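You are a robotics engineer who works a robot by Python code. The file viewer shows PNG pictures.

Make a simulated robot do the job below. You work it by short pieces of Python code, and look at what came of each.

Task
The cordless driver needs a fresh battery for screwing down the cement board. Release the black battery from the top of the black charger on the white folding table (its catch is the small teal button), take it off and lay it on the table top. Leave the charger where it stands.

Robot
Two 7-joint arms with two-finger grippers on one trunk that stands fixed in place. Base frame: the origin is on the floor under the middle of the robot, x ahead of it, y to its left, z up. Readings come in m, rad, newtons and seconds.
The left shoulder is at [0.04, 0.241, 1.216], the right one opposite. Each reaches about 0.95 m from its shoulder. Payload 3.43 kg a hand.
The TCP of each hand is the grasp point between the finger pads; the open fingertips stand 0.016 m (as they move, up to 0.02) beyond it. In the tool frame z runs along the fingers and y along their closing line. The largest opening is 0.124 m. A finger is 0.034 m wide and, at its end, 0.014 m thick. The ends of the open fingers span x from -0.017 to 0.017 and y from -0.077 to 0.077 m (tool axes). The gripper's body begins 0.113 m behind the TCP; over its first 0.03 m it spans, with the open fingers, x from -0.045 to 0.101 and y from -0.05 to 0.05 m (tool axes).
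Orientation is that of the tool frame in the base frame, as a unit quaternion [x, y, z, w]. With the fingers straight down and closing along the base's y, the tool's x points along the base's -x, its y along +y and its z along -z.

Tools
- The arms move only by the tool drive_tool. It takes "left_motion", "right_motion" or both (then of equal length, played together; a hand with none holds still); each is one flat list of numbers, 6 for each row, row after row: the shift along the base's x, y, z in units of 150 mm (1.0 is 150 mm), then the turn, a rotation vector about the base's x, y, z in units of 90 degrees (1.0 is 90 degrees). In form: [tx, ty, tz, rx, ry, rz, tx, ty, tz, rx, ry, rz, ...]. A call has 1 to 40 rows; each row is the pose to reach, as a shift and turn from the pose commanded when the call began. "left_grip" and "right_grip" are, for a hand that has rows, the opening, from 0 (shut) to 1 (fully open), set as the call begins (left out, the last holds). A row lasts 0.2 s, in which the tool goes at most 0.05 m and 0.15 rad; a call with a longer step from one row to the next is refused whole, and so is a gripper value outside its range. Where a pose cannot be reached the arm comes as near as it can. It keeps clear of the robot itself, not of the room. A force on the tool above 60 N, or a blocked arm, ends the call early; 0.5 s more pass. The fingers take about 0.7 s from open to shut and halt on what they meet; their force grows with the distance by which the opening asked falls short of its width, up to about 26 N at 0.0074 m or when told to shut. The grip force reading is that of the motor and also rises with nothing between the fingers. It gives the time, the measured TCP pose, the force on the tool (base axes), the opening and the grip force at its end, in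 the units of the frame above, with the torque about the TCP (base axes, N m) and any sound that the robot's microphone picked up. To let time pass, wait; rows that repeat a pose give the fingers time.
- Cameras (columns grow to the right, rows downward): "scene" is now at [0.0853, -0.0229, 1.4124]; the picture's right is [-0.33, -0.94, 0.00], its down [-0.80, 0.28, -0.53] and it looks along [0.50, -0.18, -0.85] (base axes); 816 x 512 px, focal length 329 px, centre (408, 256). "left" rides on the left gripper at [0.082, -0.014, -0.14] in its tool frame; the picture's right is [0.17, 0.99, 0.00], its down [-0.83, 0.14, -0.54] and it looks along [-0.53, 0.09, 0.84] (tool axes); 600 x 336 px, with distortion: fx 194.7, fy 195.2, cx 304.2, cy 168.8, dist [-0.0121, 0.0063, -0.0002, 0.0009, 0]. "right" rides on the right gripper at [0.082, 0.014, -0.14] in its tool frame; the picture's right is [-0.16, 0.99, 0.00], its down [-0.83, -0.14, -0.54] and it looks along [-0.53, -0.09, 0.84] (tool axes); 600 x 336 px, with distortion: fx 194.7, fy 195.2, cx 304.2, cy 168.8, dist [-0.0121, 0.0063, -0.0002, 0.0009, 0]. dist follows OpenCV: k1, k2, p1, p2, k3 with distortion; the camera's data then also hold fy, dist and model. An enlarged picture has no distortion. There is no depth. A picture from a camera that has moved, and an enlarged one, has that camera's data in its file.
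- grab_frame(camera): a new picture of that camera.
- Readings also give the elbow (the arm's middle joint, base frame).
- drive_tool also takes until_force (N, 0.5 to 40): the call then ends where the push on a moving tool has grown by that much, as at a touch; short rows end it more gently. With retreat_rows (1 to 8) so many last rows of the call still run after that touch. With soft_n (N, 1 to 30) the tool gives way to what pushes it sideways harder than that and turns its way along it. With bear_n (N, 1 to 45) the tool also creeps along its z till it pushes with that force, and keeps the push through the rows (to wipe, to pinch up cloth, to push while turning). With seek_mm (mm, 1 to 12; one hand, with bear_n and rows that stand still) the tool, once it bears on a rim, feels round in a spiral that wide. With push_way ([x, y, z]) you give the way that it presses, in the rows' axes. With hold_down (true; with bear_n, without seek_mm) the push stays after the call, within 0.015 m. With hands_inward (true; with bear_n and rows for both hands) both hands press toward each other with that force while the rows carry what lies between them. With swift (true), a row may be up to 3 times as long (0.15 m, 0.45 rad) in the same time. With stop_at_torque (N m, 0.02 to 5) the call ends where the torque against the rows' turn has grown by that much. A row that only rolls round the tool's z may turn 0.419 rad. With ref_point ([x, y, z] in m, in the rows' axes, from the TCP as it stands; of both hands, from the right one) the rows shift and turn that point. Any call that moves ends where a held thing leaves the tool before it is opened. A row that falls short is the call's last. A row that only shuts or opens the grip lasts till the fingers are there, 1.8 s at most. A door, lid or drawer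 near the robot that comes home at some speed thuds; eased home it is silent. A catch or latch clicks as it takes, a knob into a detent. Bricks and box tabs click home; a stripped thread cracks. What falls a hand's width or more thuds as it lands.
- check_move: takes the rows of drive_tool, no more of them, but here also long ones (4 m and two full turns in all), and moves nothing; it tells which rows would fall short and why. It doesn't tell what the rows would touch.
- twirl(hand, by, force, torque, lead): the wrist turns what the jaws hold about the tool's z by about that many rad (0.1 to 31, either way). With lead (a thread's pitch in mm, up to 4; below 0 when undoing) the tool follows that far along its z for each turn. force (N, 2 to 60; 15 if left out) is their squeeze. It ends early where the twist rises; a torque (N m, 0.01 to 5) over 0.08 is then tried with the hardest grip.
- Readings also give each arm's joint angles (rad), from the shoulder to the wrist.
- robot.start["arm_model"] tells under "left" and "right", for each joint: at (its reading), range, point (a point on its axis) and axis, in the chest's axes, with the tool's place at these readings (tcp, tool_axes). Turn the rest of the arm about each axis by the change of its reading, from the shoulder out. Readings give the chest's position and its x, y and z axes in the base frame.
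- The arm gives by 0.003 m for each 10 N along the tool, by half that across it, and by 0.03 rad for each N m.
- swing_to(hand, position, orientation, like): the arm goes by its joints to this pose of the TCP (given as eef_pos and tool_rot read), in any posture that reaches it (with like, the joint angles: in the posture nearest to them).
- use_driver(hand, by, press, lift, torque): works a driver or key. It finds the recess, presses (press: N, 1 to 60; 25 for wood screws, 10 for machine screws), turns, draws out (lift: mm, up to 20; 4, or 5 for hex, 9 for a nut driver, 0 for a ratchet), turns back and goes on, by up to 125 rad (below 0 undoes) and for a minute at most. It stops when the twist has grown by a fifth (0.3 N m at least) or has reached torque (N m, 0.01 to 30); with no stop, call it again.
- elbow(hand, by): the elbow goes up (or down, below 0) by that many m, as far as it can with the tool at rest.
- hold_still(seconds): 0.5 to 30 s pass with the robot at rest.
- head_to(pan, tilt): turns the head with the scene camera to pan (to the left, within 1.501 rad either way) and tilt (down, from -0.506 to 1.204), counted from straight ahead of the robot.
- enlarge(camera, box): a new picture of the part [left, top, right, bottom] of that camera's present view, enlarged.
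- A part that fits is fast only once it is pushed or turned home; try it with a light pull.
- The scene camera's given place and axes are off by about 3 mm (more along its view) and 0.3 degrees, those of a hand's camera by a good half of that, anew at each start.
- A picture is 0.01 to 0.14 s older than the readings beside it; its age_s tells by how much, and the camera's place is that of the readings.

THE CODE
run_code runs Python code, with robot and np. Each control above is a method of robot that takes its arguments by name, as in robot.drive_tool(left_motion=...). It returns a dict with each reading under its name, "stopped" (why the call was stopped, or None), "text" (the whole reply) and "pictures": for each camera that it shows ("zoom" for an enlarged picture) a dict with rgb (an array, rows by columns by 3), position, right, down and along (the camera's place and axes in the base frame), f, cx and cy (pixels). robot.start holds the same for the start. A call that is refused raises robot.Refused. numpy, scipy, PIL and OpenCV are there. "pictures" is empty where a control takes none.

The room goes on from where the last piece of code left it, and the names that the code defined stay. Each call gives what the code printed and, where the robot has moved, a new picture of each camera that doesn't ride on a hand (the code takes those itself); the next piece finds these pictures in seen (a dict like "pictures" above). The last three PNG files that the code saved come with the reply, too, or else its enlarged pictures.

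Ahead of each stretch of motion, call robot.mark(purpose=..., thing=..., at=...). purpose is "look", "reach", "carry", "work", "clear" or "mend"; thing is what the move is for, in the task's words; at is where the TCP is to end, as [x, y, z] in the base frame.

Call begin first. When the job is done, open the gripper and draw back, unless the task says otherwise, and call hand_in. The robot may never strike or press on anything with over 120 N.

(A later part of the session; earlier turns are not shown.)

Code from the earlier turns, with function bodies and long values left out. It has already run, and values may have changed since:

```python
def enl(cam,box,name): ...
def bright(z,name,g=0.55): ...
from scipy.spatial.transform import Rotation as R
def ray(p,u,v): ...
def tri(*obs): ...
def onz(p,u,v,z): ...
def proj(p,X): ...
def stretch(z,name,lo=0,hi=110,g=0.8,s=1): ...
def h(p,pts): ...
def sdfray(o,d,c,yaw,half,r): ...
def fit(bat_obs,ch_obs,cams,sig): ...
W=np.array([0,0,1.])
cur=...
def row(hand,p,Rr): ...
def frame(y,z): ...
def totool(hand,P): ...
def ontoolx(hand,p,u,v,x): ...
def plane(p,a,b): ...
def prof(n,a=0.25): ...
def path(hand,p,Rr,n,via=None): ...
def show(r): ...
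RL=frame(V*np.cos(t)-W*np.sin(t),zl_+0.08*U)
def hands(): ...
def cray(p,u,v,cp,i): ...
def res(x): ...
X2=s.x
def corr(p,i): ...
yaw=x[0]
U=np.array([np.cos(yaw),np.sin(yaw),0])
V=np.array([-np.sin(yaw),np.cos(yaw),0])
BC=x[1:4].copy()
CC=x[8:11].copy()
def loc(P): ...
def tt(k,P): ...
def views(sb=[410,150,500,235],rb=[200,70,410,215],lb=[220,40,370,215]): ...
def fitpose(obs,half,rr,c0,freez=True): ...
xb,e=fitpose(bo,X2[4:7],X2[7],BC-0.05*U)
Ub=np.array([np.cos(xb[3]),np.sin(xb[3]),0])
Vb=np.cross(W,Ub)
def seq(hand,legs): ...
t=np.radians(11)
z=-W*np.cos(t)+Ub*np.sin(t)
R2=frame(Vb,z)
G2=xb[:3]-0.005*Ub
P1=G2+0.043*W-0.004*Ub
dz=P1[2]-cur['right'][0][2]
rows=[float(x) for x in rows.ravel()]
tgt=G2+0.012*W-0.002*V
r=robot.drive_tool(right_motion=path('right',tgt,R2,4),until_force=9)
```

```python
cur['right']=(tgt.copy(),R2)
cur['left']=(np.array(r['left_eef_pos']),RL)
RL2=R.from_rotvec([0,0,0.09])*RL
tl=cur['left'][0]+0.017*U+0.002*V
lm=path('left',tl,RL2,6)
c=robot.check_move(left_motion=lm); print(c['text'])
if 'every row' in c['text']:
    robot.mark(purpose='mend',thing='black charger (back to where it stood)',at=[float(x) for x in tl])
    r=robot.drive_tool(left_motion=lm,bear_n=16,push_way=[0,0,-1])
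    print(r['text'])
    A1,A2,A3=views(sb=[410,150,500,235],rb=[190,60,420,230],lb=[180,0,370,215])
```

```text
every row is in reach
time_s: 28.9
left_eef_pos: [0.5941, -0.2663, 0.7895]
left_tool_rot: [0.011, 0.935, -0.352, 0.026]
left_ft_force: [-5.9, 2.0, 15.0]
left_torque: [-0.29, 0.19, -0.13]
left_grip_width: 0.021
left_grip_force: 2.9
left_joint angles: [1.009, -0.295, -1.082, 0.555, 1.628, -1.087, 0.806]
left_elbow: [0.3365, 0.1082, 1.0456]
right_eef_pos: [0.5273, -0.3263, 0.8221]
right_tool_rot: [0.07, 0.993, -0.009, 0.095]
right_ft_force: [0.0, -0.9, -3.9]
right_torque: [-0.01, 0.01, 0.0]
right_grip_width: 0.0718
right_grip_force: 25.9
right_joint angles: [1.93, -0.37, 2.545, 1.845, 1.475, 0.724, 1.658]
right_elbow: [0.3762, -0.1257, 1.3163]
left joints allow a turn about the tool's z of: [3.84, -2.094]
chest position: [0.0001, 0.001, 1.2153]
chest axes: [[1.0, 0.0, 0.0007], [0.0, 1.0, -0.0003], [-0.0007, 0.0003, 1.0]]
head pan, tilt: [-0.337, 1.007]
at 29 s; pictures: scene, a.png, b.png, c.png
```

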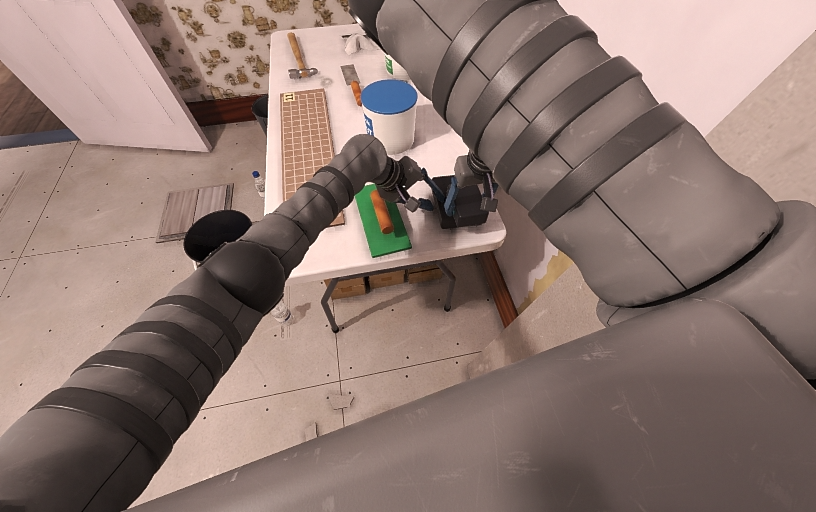

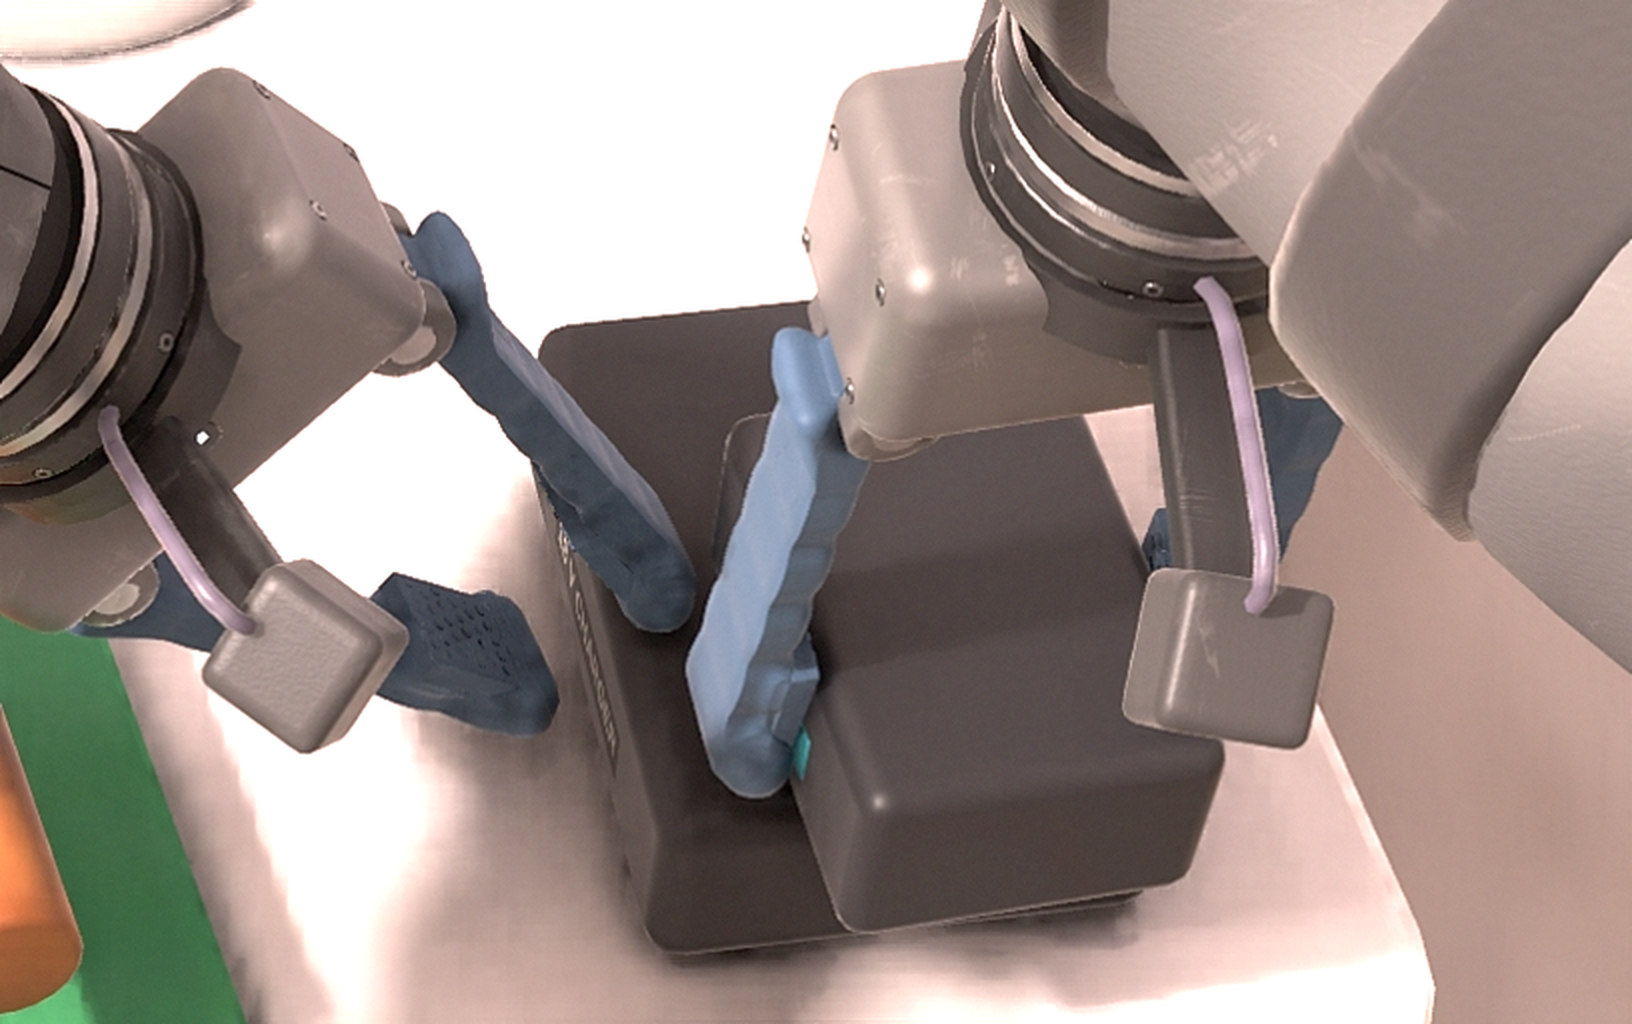

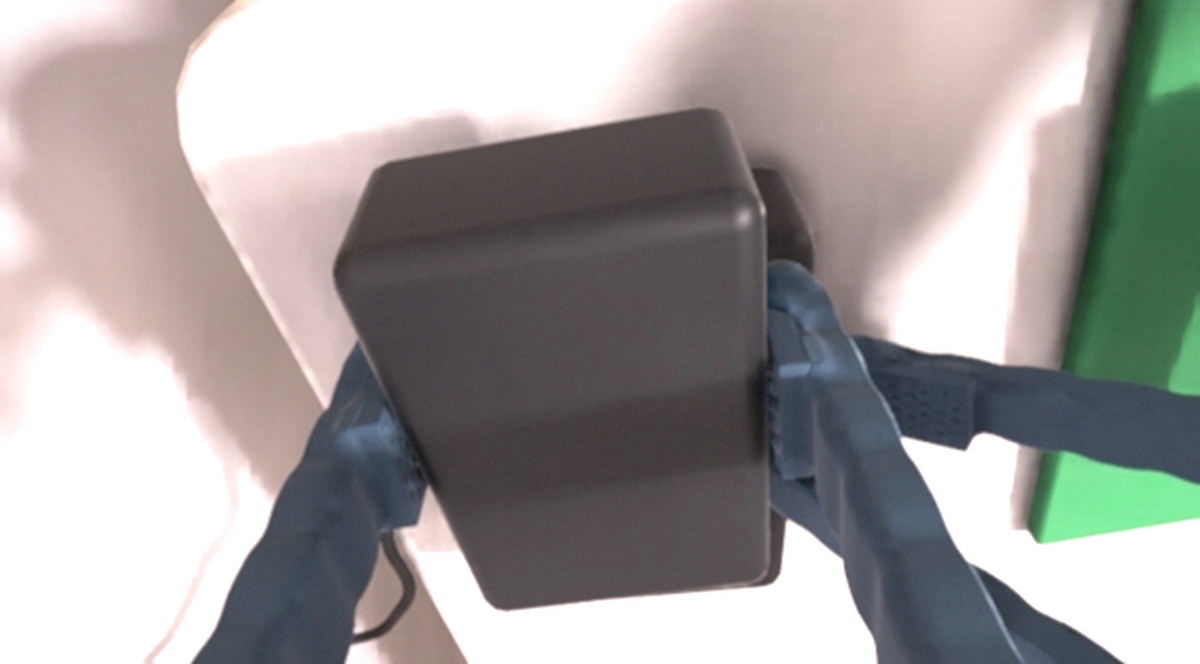

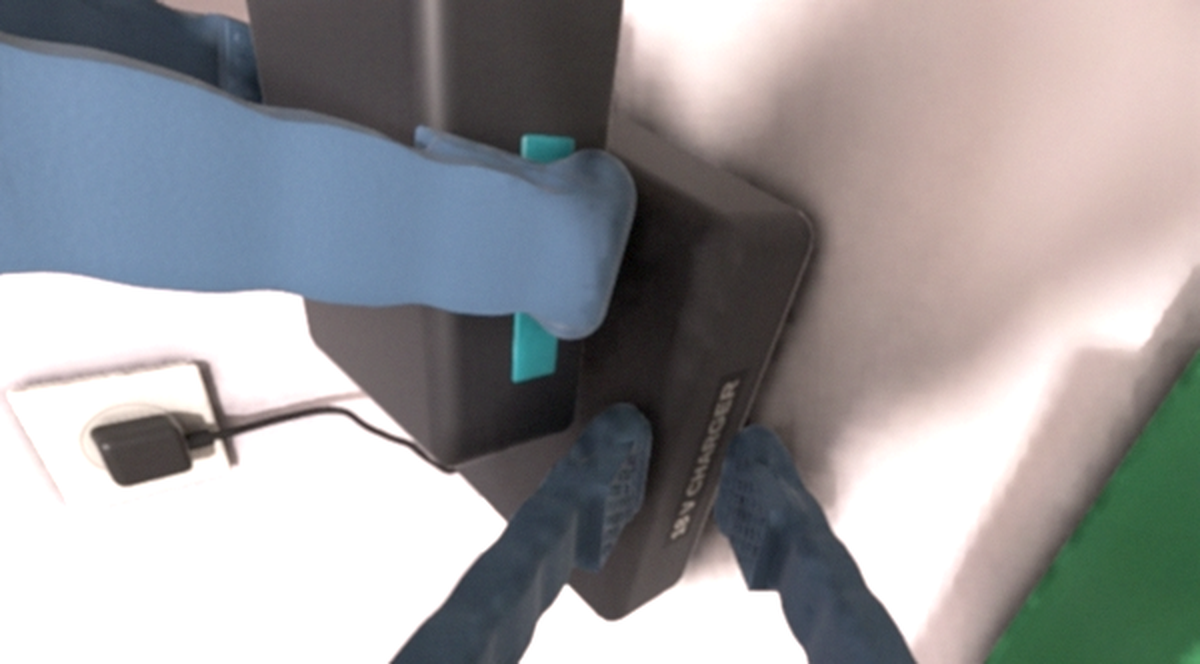

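```python
from scipy.interpolate import BSpline
def spline(hand,pts,n,Rr=None,lead=0,tail=0):
    p0,R0=cur[hand]; P=np.array([p0]+[np.array(p,float) for p in pts]); k=2
    kn=np.r_[[0]*k,np.linspace(0,1,len(P)-k+1),[1]*k]; C=BSpline(kn,P,k)(np.linspace(0,1,400))
    L=np.r_[0,np.cumsum(np.linalg.norm(np.diff(C,axis=0),axis=1))]; L/=L[-1]
    rv=np.zeros(3) if Rr is None else (Rr*R0.inv()).as_rotvec()
    S=np.r_[[0]*lead,prof(n),[1]*tail]; Q=np.array([[np.interp(s,L,C[:,i]) for i in range(3)] for s in S])
    return [float(x) for x in np.c_[(Q-p0)/0.15,S[:,None]*rv/(np.pi/2)].ravel()],Q
cur['left']=(np.array(r['left_eef_pos'])-0.004*W,RL2)
PT=BC+0.166*U-0.002*V; PT[2]=0.774
pr0=cur['right'][0]; pl0=cur['left'][0]
rm,Q=spline('right',[pr0+0.016*W+0.005*U-0.003*V,[PT[0],PT[1],0.842]-0.04*U,[PT[0],PT[1],0.838],PT],15,lead=2)
LE=np.array([0.52,-0.10,0.95])
lm,QL=spline('left',[pl0+0.035*W+0.012*V,pl0+0.11*W+0.07*V-0.02*U,LE],10,tail=7)
for a,b in zip(Q,QL): print(loc(a),loc(b))
c=robot.check_move(left_motion=lm+lm[-6:],right_motion=rm+row('right',PT-0.016*W,R2)); print(c['text'])
if 'every row' in c['text']:
    robot.mark(purpose='carry',thing='black battery',at=[float(PT[0]),float(PT[1]),0.765])
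    r=robot.drive_tool(left_motion=lm,right_motion=rm)
    print(r['text']); cur['right']=(PT.copy(),R2); cur['left']=(LE,RL2)
    A1,A2,A3=views(sb=[380,110,510,240],rb=[150,20,450,260],lb=[150,50,400,300])
```

```text
[-0.0533 -0.0023  0.824 ] [0.006  0.069  0.7918]
[-0.0533 -0.0023  0.824 ] [0.0048 0.0772 0.8102]
[-0.0517 -0.0028  0.8268] [0.0005 0.094  0.839 ]
[-0.0436 -0.0037  0.832 ] [-0.0064  0.1137  0.8653]
[-0.0278 -0.0042  0.8363] [-0.0196  0.1356  0.887 ]
[-0.005  -0.0042  0.8391] [-0.0362  0.1581  0.9057]
[ 0.0195 -0.004   0.8406] [-0.0546  0.1807  0.9225]
[ 0.0441 -0.0036  0.8411] [-0.074   0.2033  0.9381]
[ 0.0687 -0.0031  0.8413] [-0.0859  0.2169  0.9471]
[ 0.0932 -0.0027  0.8413] [-0.09    0.2214  0.95  ]
[ 0.1178 -0.0023  0.8411] [-0.09    0.2214  0.95  ]
[ 0.1424 -0.002   0.8403] [-0.09    0.2214  0.95  ]
[ 0.1599 -0.002   0.8258] [-0.09    0.2214  0.95  ]
[ 0.1646 -0.002   0.8034] [-0.09    0.2214  0.95  ]
[ 0.1658 -0.002   0.7871] [-0.09    0.2214  0.95  ]
[ 0.166  -0.002   0.7773] [-0.09    0.2214  0.95  ]
[ 0.166 -0.002  0.774] [-0.09    0.2214  0.95  ]
every row is in reach
time_s: 32.8
left_eef_pos: [0.5218, -0.0973, 0.9458]
left_tool_rot: [0.009, 0.939, -0.343, 0.031]
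left_ft_force: [0.1, -0.4, 0.5]
left_torque: [-0.02, -0.01, -0.02]
left_grip_width: 0.0198
left_grip_force: 0.1
left_joint angles: [1.056, 0.367, -1.122, 1.7, 1.738, -1.401, 1.527]
left_elbow: [0.3529, 0.3466, 1.0526]
right_eef_pos: [0.7454, -0.355, 0.7737]
right_tool_rot: [0.07, 0.993, -0.009, 0.095]
right_ft_force: [-1.2, 0.7, -3.8]
right_torque: [0.03, 0.04, 0.01]
right_grip_width: 0.0718
right_grip_force: 25.8
right_joint angles: [1.381, -0.012, 2.138, 0.415, 0.843, 1.157, 2.58]
right_elbow: [0.397, -0.2631, 1.1283]
left joints allow a turn about the tool's z of: [4.538, -1.571]
right joints allow a turn about the tool's z of: [0.349, -5.585]
chest position: [0.0007, 0.0, 1.2162]
chest axes: [[1.0, 0.0, -0.0002], [0.0, 1.0, 0.0001], [0.0002, -0.0001, 1.0]]
head pan, tilt: [-0.337, 1.007]
at 33 s; pictures: scene, a.png, b.png, c.png
```

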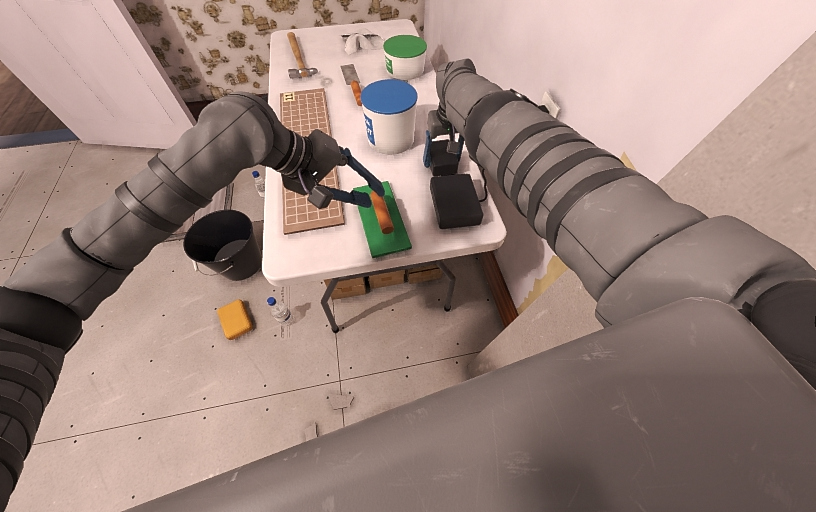

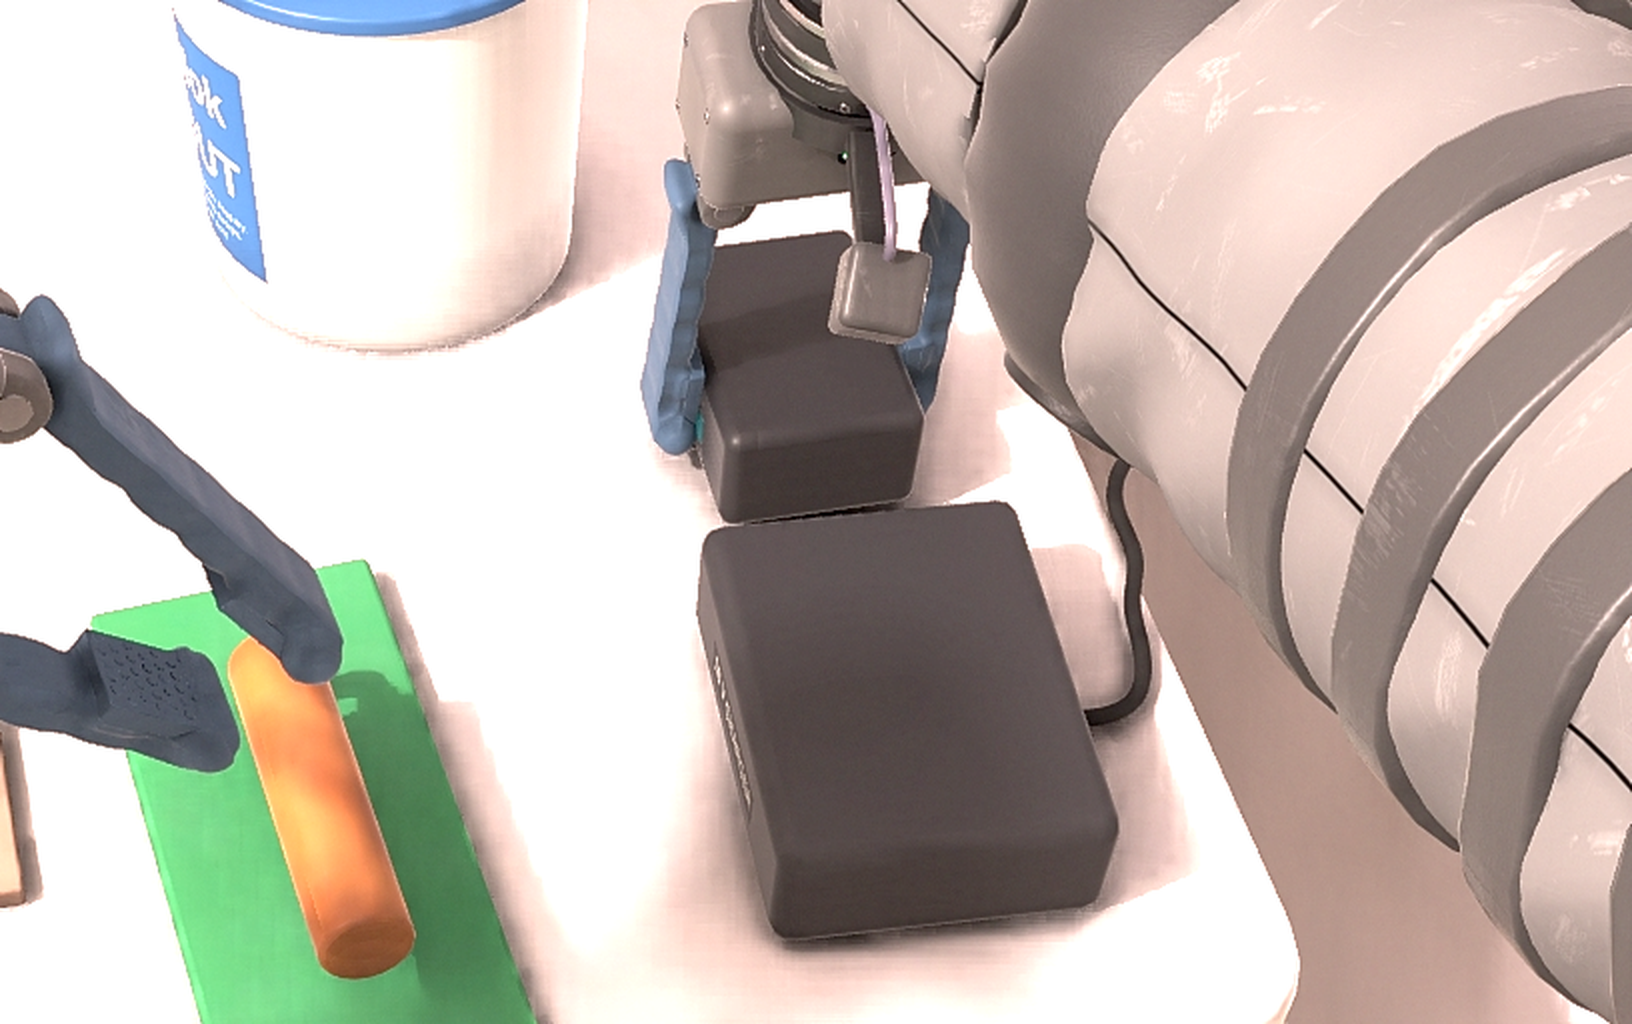

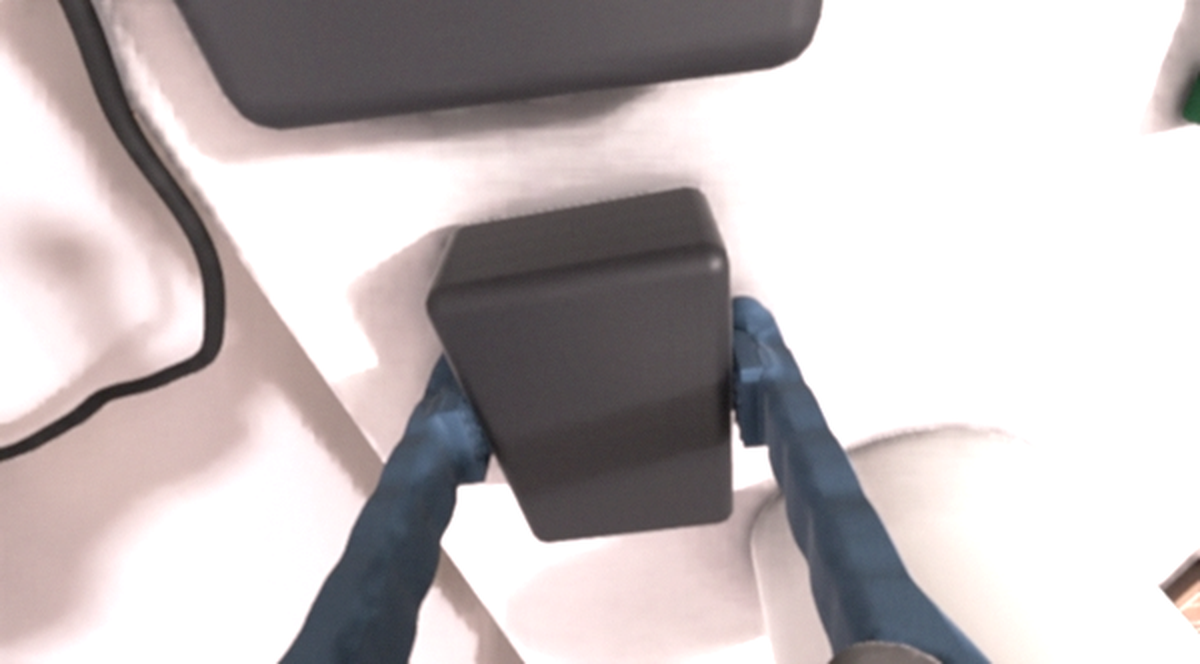

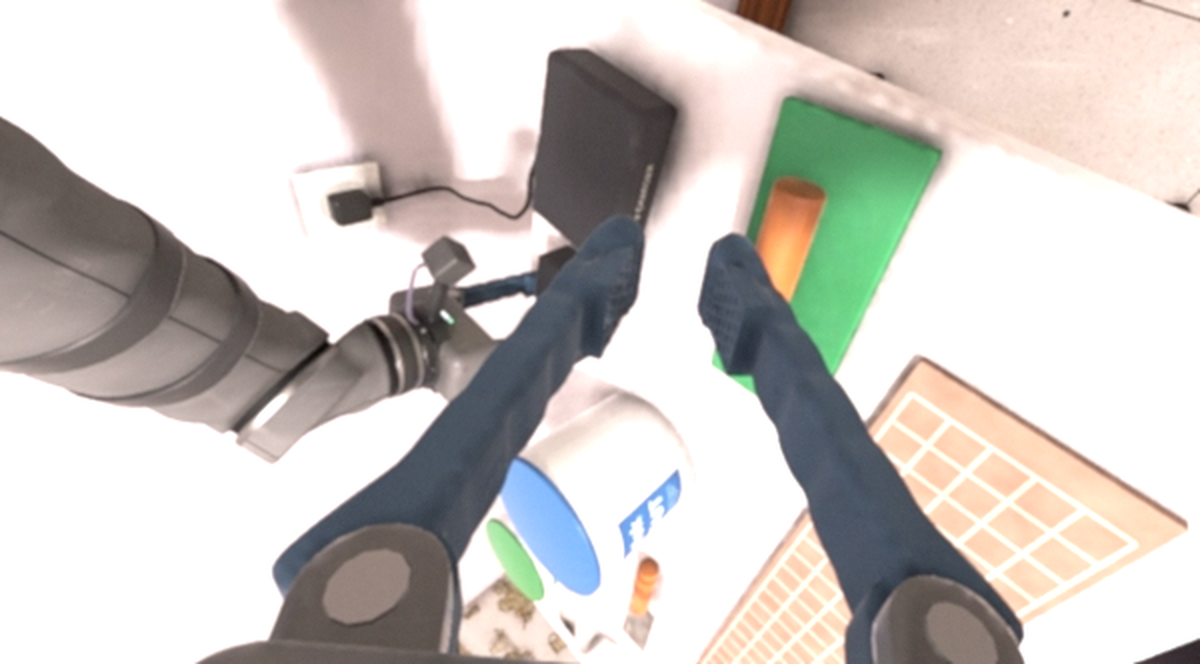

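```python
r=robot.drive_tool(right_motion=path('right',PT-0.016*W,R2,7),until_force=4)
print(r['stopped'],r['right_eef_pos'],r['right_ft_force'],r['right_torque'],r['right_grip_width'])
```

```text
stopped in row 6 (right hand): the force on the tool changed by as much as was asked; the commanded pose now lies on the row's line, as far along as the tool got [0.7443, -0.3562, 0.765] [0.1, -0.1, -2.1] [0.03, -0.05, 0.04] 0.0718
at 34 s; pictures: scene
```

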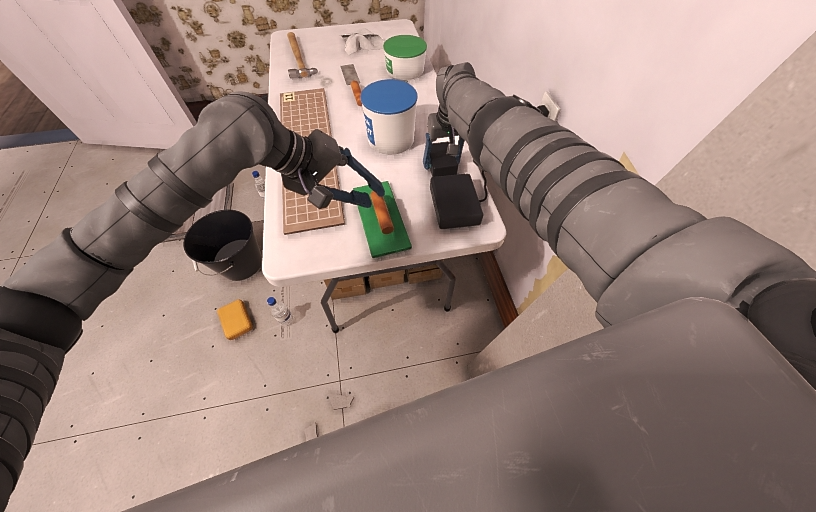

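```python
cur['right']=(np.array(r['right_eef_pos']),R2); p0=cur['right'][0]
RE=p0+0.18*W-0.07*U
rm,Q=spline('right',[p0+0.09*W-0.012*U,RE],9)
c=robot.check_move(right_motion=rm); print(c['text']); assert 'every row' in c['text']
robot.mark(purpose='clear',thing='black battery',at=[float(x) for x in RE])
r=robot.drive_tool(right_motion=[0.0]*6,right_grip=0.85)
print(r['stopped'],r['right_grip_width'],r['right_ft_force']); assert r['right_grip_width']>0.095
r=robot.drive_tool(right_motion=rm,left_motion=[0.0]*len(rm),left_grip=1.0,right_grip=1.0)
print(r['text'])
A1,A2,A3=views(sb=[380,110,510,240],rb=[150,0,450,260],lb=[150,50,400,300])
```

```text
every row is in reach
None 0.1052 [0.9, 0.2, 0.1]
time_s: 37.6
left_eef_pos: [0.5217, -0.0975, 0.9458]
left_tool_rot: [0.008, 0.939, -0.342, 0.03]
left_ft_force: [-0.7, -1.0, 0.3]
left_torque: [0.0, -0.01, -0.01]
left_grip_width: 0.1237
left_grip_force: 0.1
left_joint angles: [1.056, 0.367, -1.122, 1.698, 1.74, -1.401, 1.525]
left_elbow: [0.3529, 0.3466, 1.0526]
right_eef_pos: [0.6741, -0.3453, 0.9456]
right_tool_rot: [0.07, 0.993, -0.009, 0.097]
right_ft_force: [1.1, 0.3, 0.1]
right_torque: [-0.01, 0.01, 0.0]
right_grip_width: 0.1239
right_grip_force: 0.0
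right_joint angles: [1.888, -0.325, 2.239, 1.286, 0.895, 1.166, 2.149]
right_elbow: [0.3821, -0.1503, 1.3084]
left joints allow a turn about the tool's z of: [4.538, -1.571]
right joints allow a turn about the tool's z of: [0.873, -5.236]
chest position: [0.0005, 0.0001, 1.2162]
chest axes: [[1.0, 0.0, 0.0], [0.0, 1.0, 0.0], [0.0, 0.0, 1.0]]
head pan, tilt: [-0.337, 1.007]
at 38 s; pictures: scene, a.png, b.png, c.png
```

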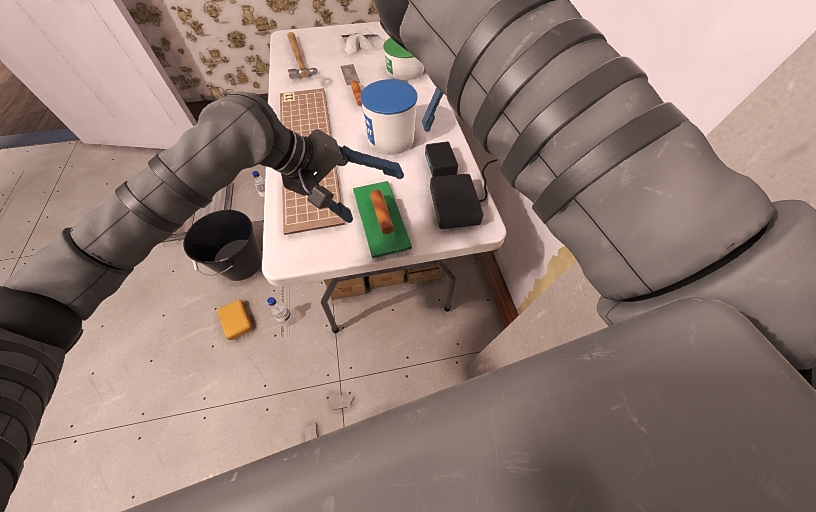

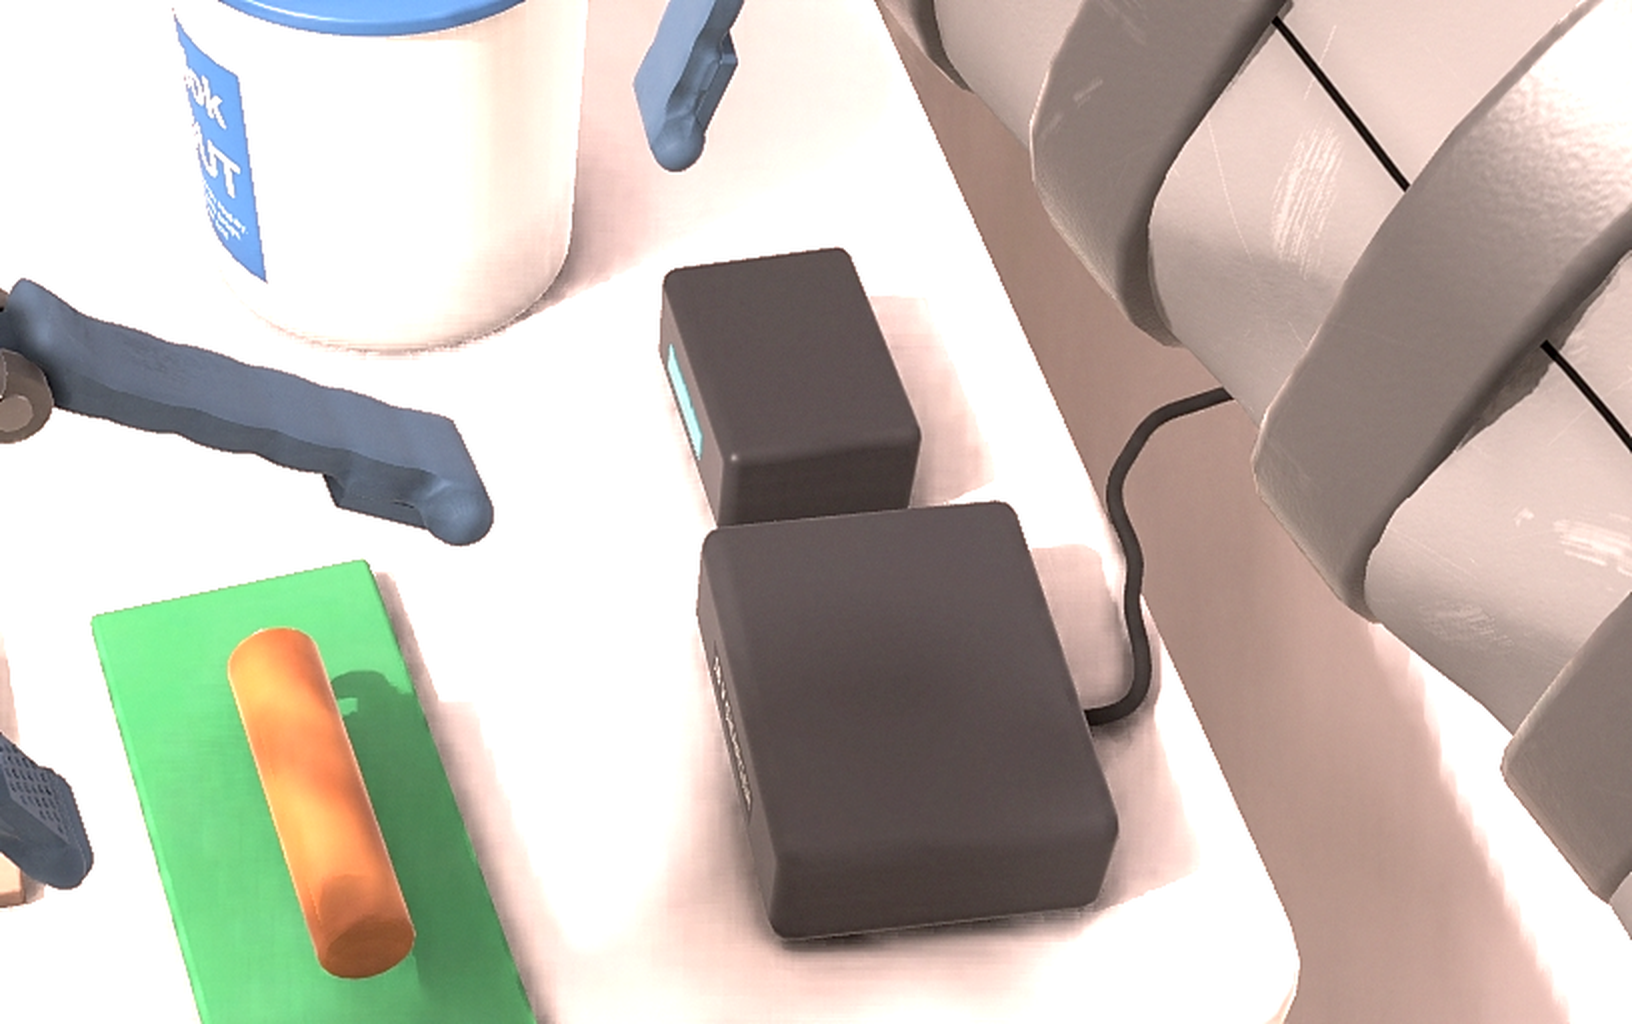

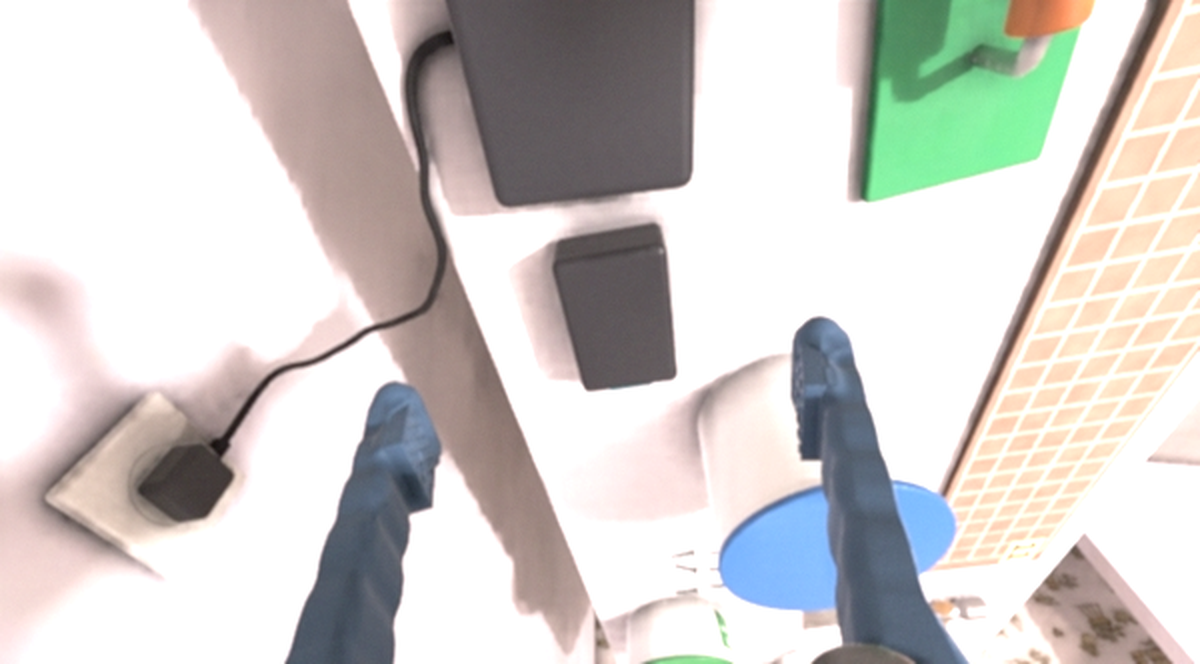

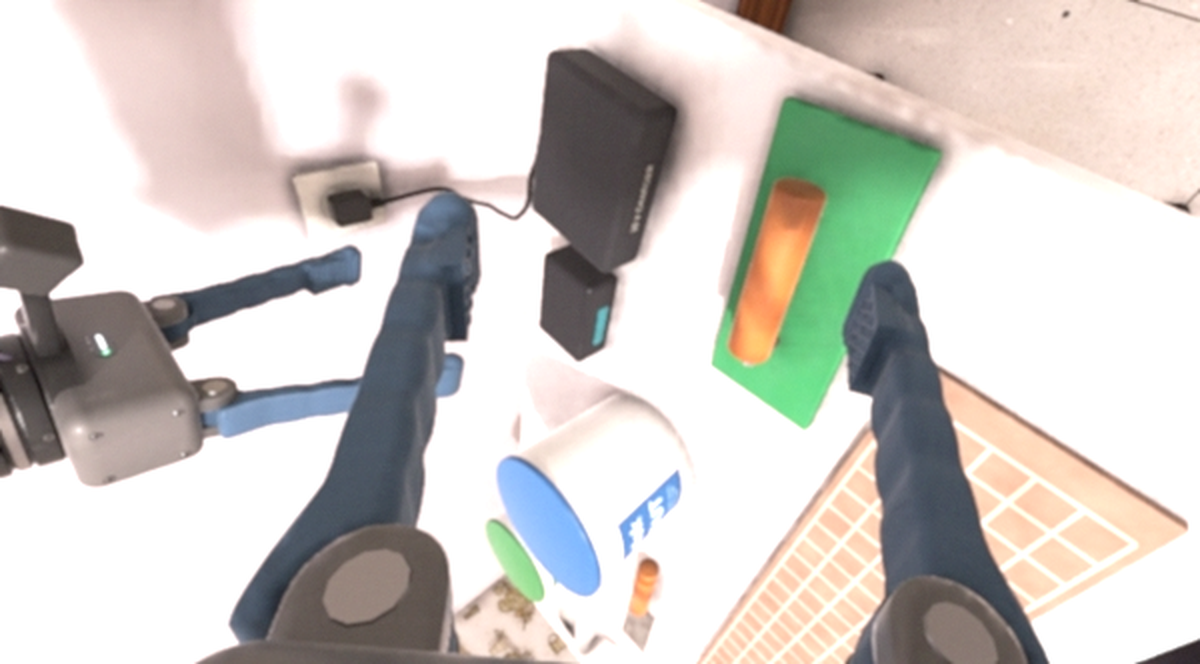

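```python
bo=h(A1,[(680,268),(830,247),(852,262),(918,425),(912,495),(717,520),(660,350),(663,285)])+h(A2,[(565,239),(650,224),(667,265),(675,368),(660,380),(595,390),(580,370),(555,272)])+h(A3,[(545,260),(541,318),(572,353),(602,347),(614,290)])
co=h(A1,[(725,527),(995,502),(1022,525),(1116,820),(1103,885),(1075,906),(800,937),(767,915),(698,615),(701,555)])+h(A2,[(452,20),(494,190),(520,205),(675,187),(692,165),(694,20)])+h(A3,[(548,65),(533,195),(595,264),(635,258),(675,120),(600,57),(570,49)])
xb,e=fitpose(bo,X2[4:7],X2[7],BC+0.17*U-0.045*W);print('bat',xb[:3],loc(xb[:3]),np.degrees(xb[3]),e)
xc,e=fitpose(co,X2[11:14],X2[14],CC);print('ch shift',xc[:3]-CC,np.degrees(xc[3]-yaw),e)
print('gap',(xb[:3]-xc[:3])@U-X2[4]-X2[11])
```

```text
bat [ 0.7524 -0.3589  0.7555] [ 0.1755 -0.0035  0.7555] -7.88419838540585 2.999643338081547
ch shift [ 0.0035  0.0001 -0.0041] -3.974170691002167 2.072692946766947
gap 0.03278194607766677
at 38 s; pictures: none, as the robot has not moved
```

Request:
hand_in()

```text
Handed in.
```

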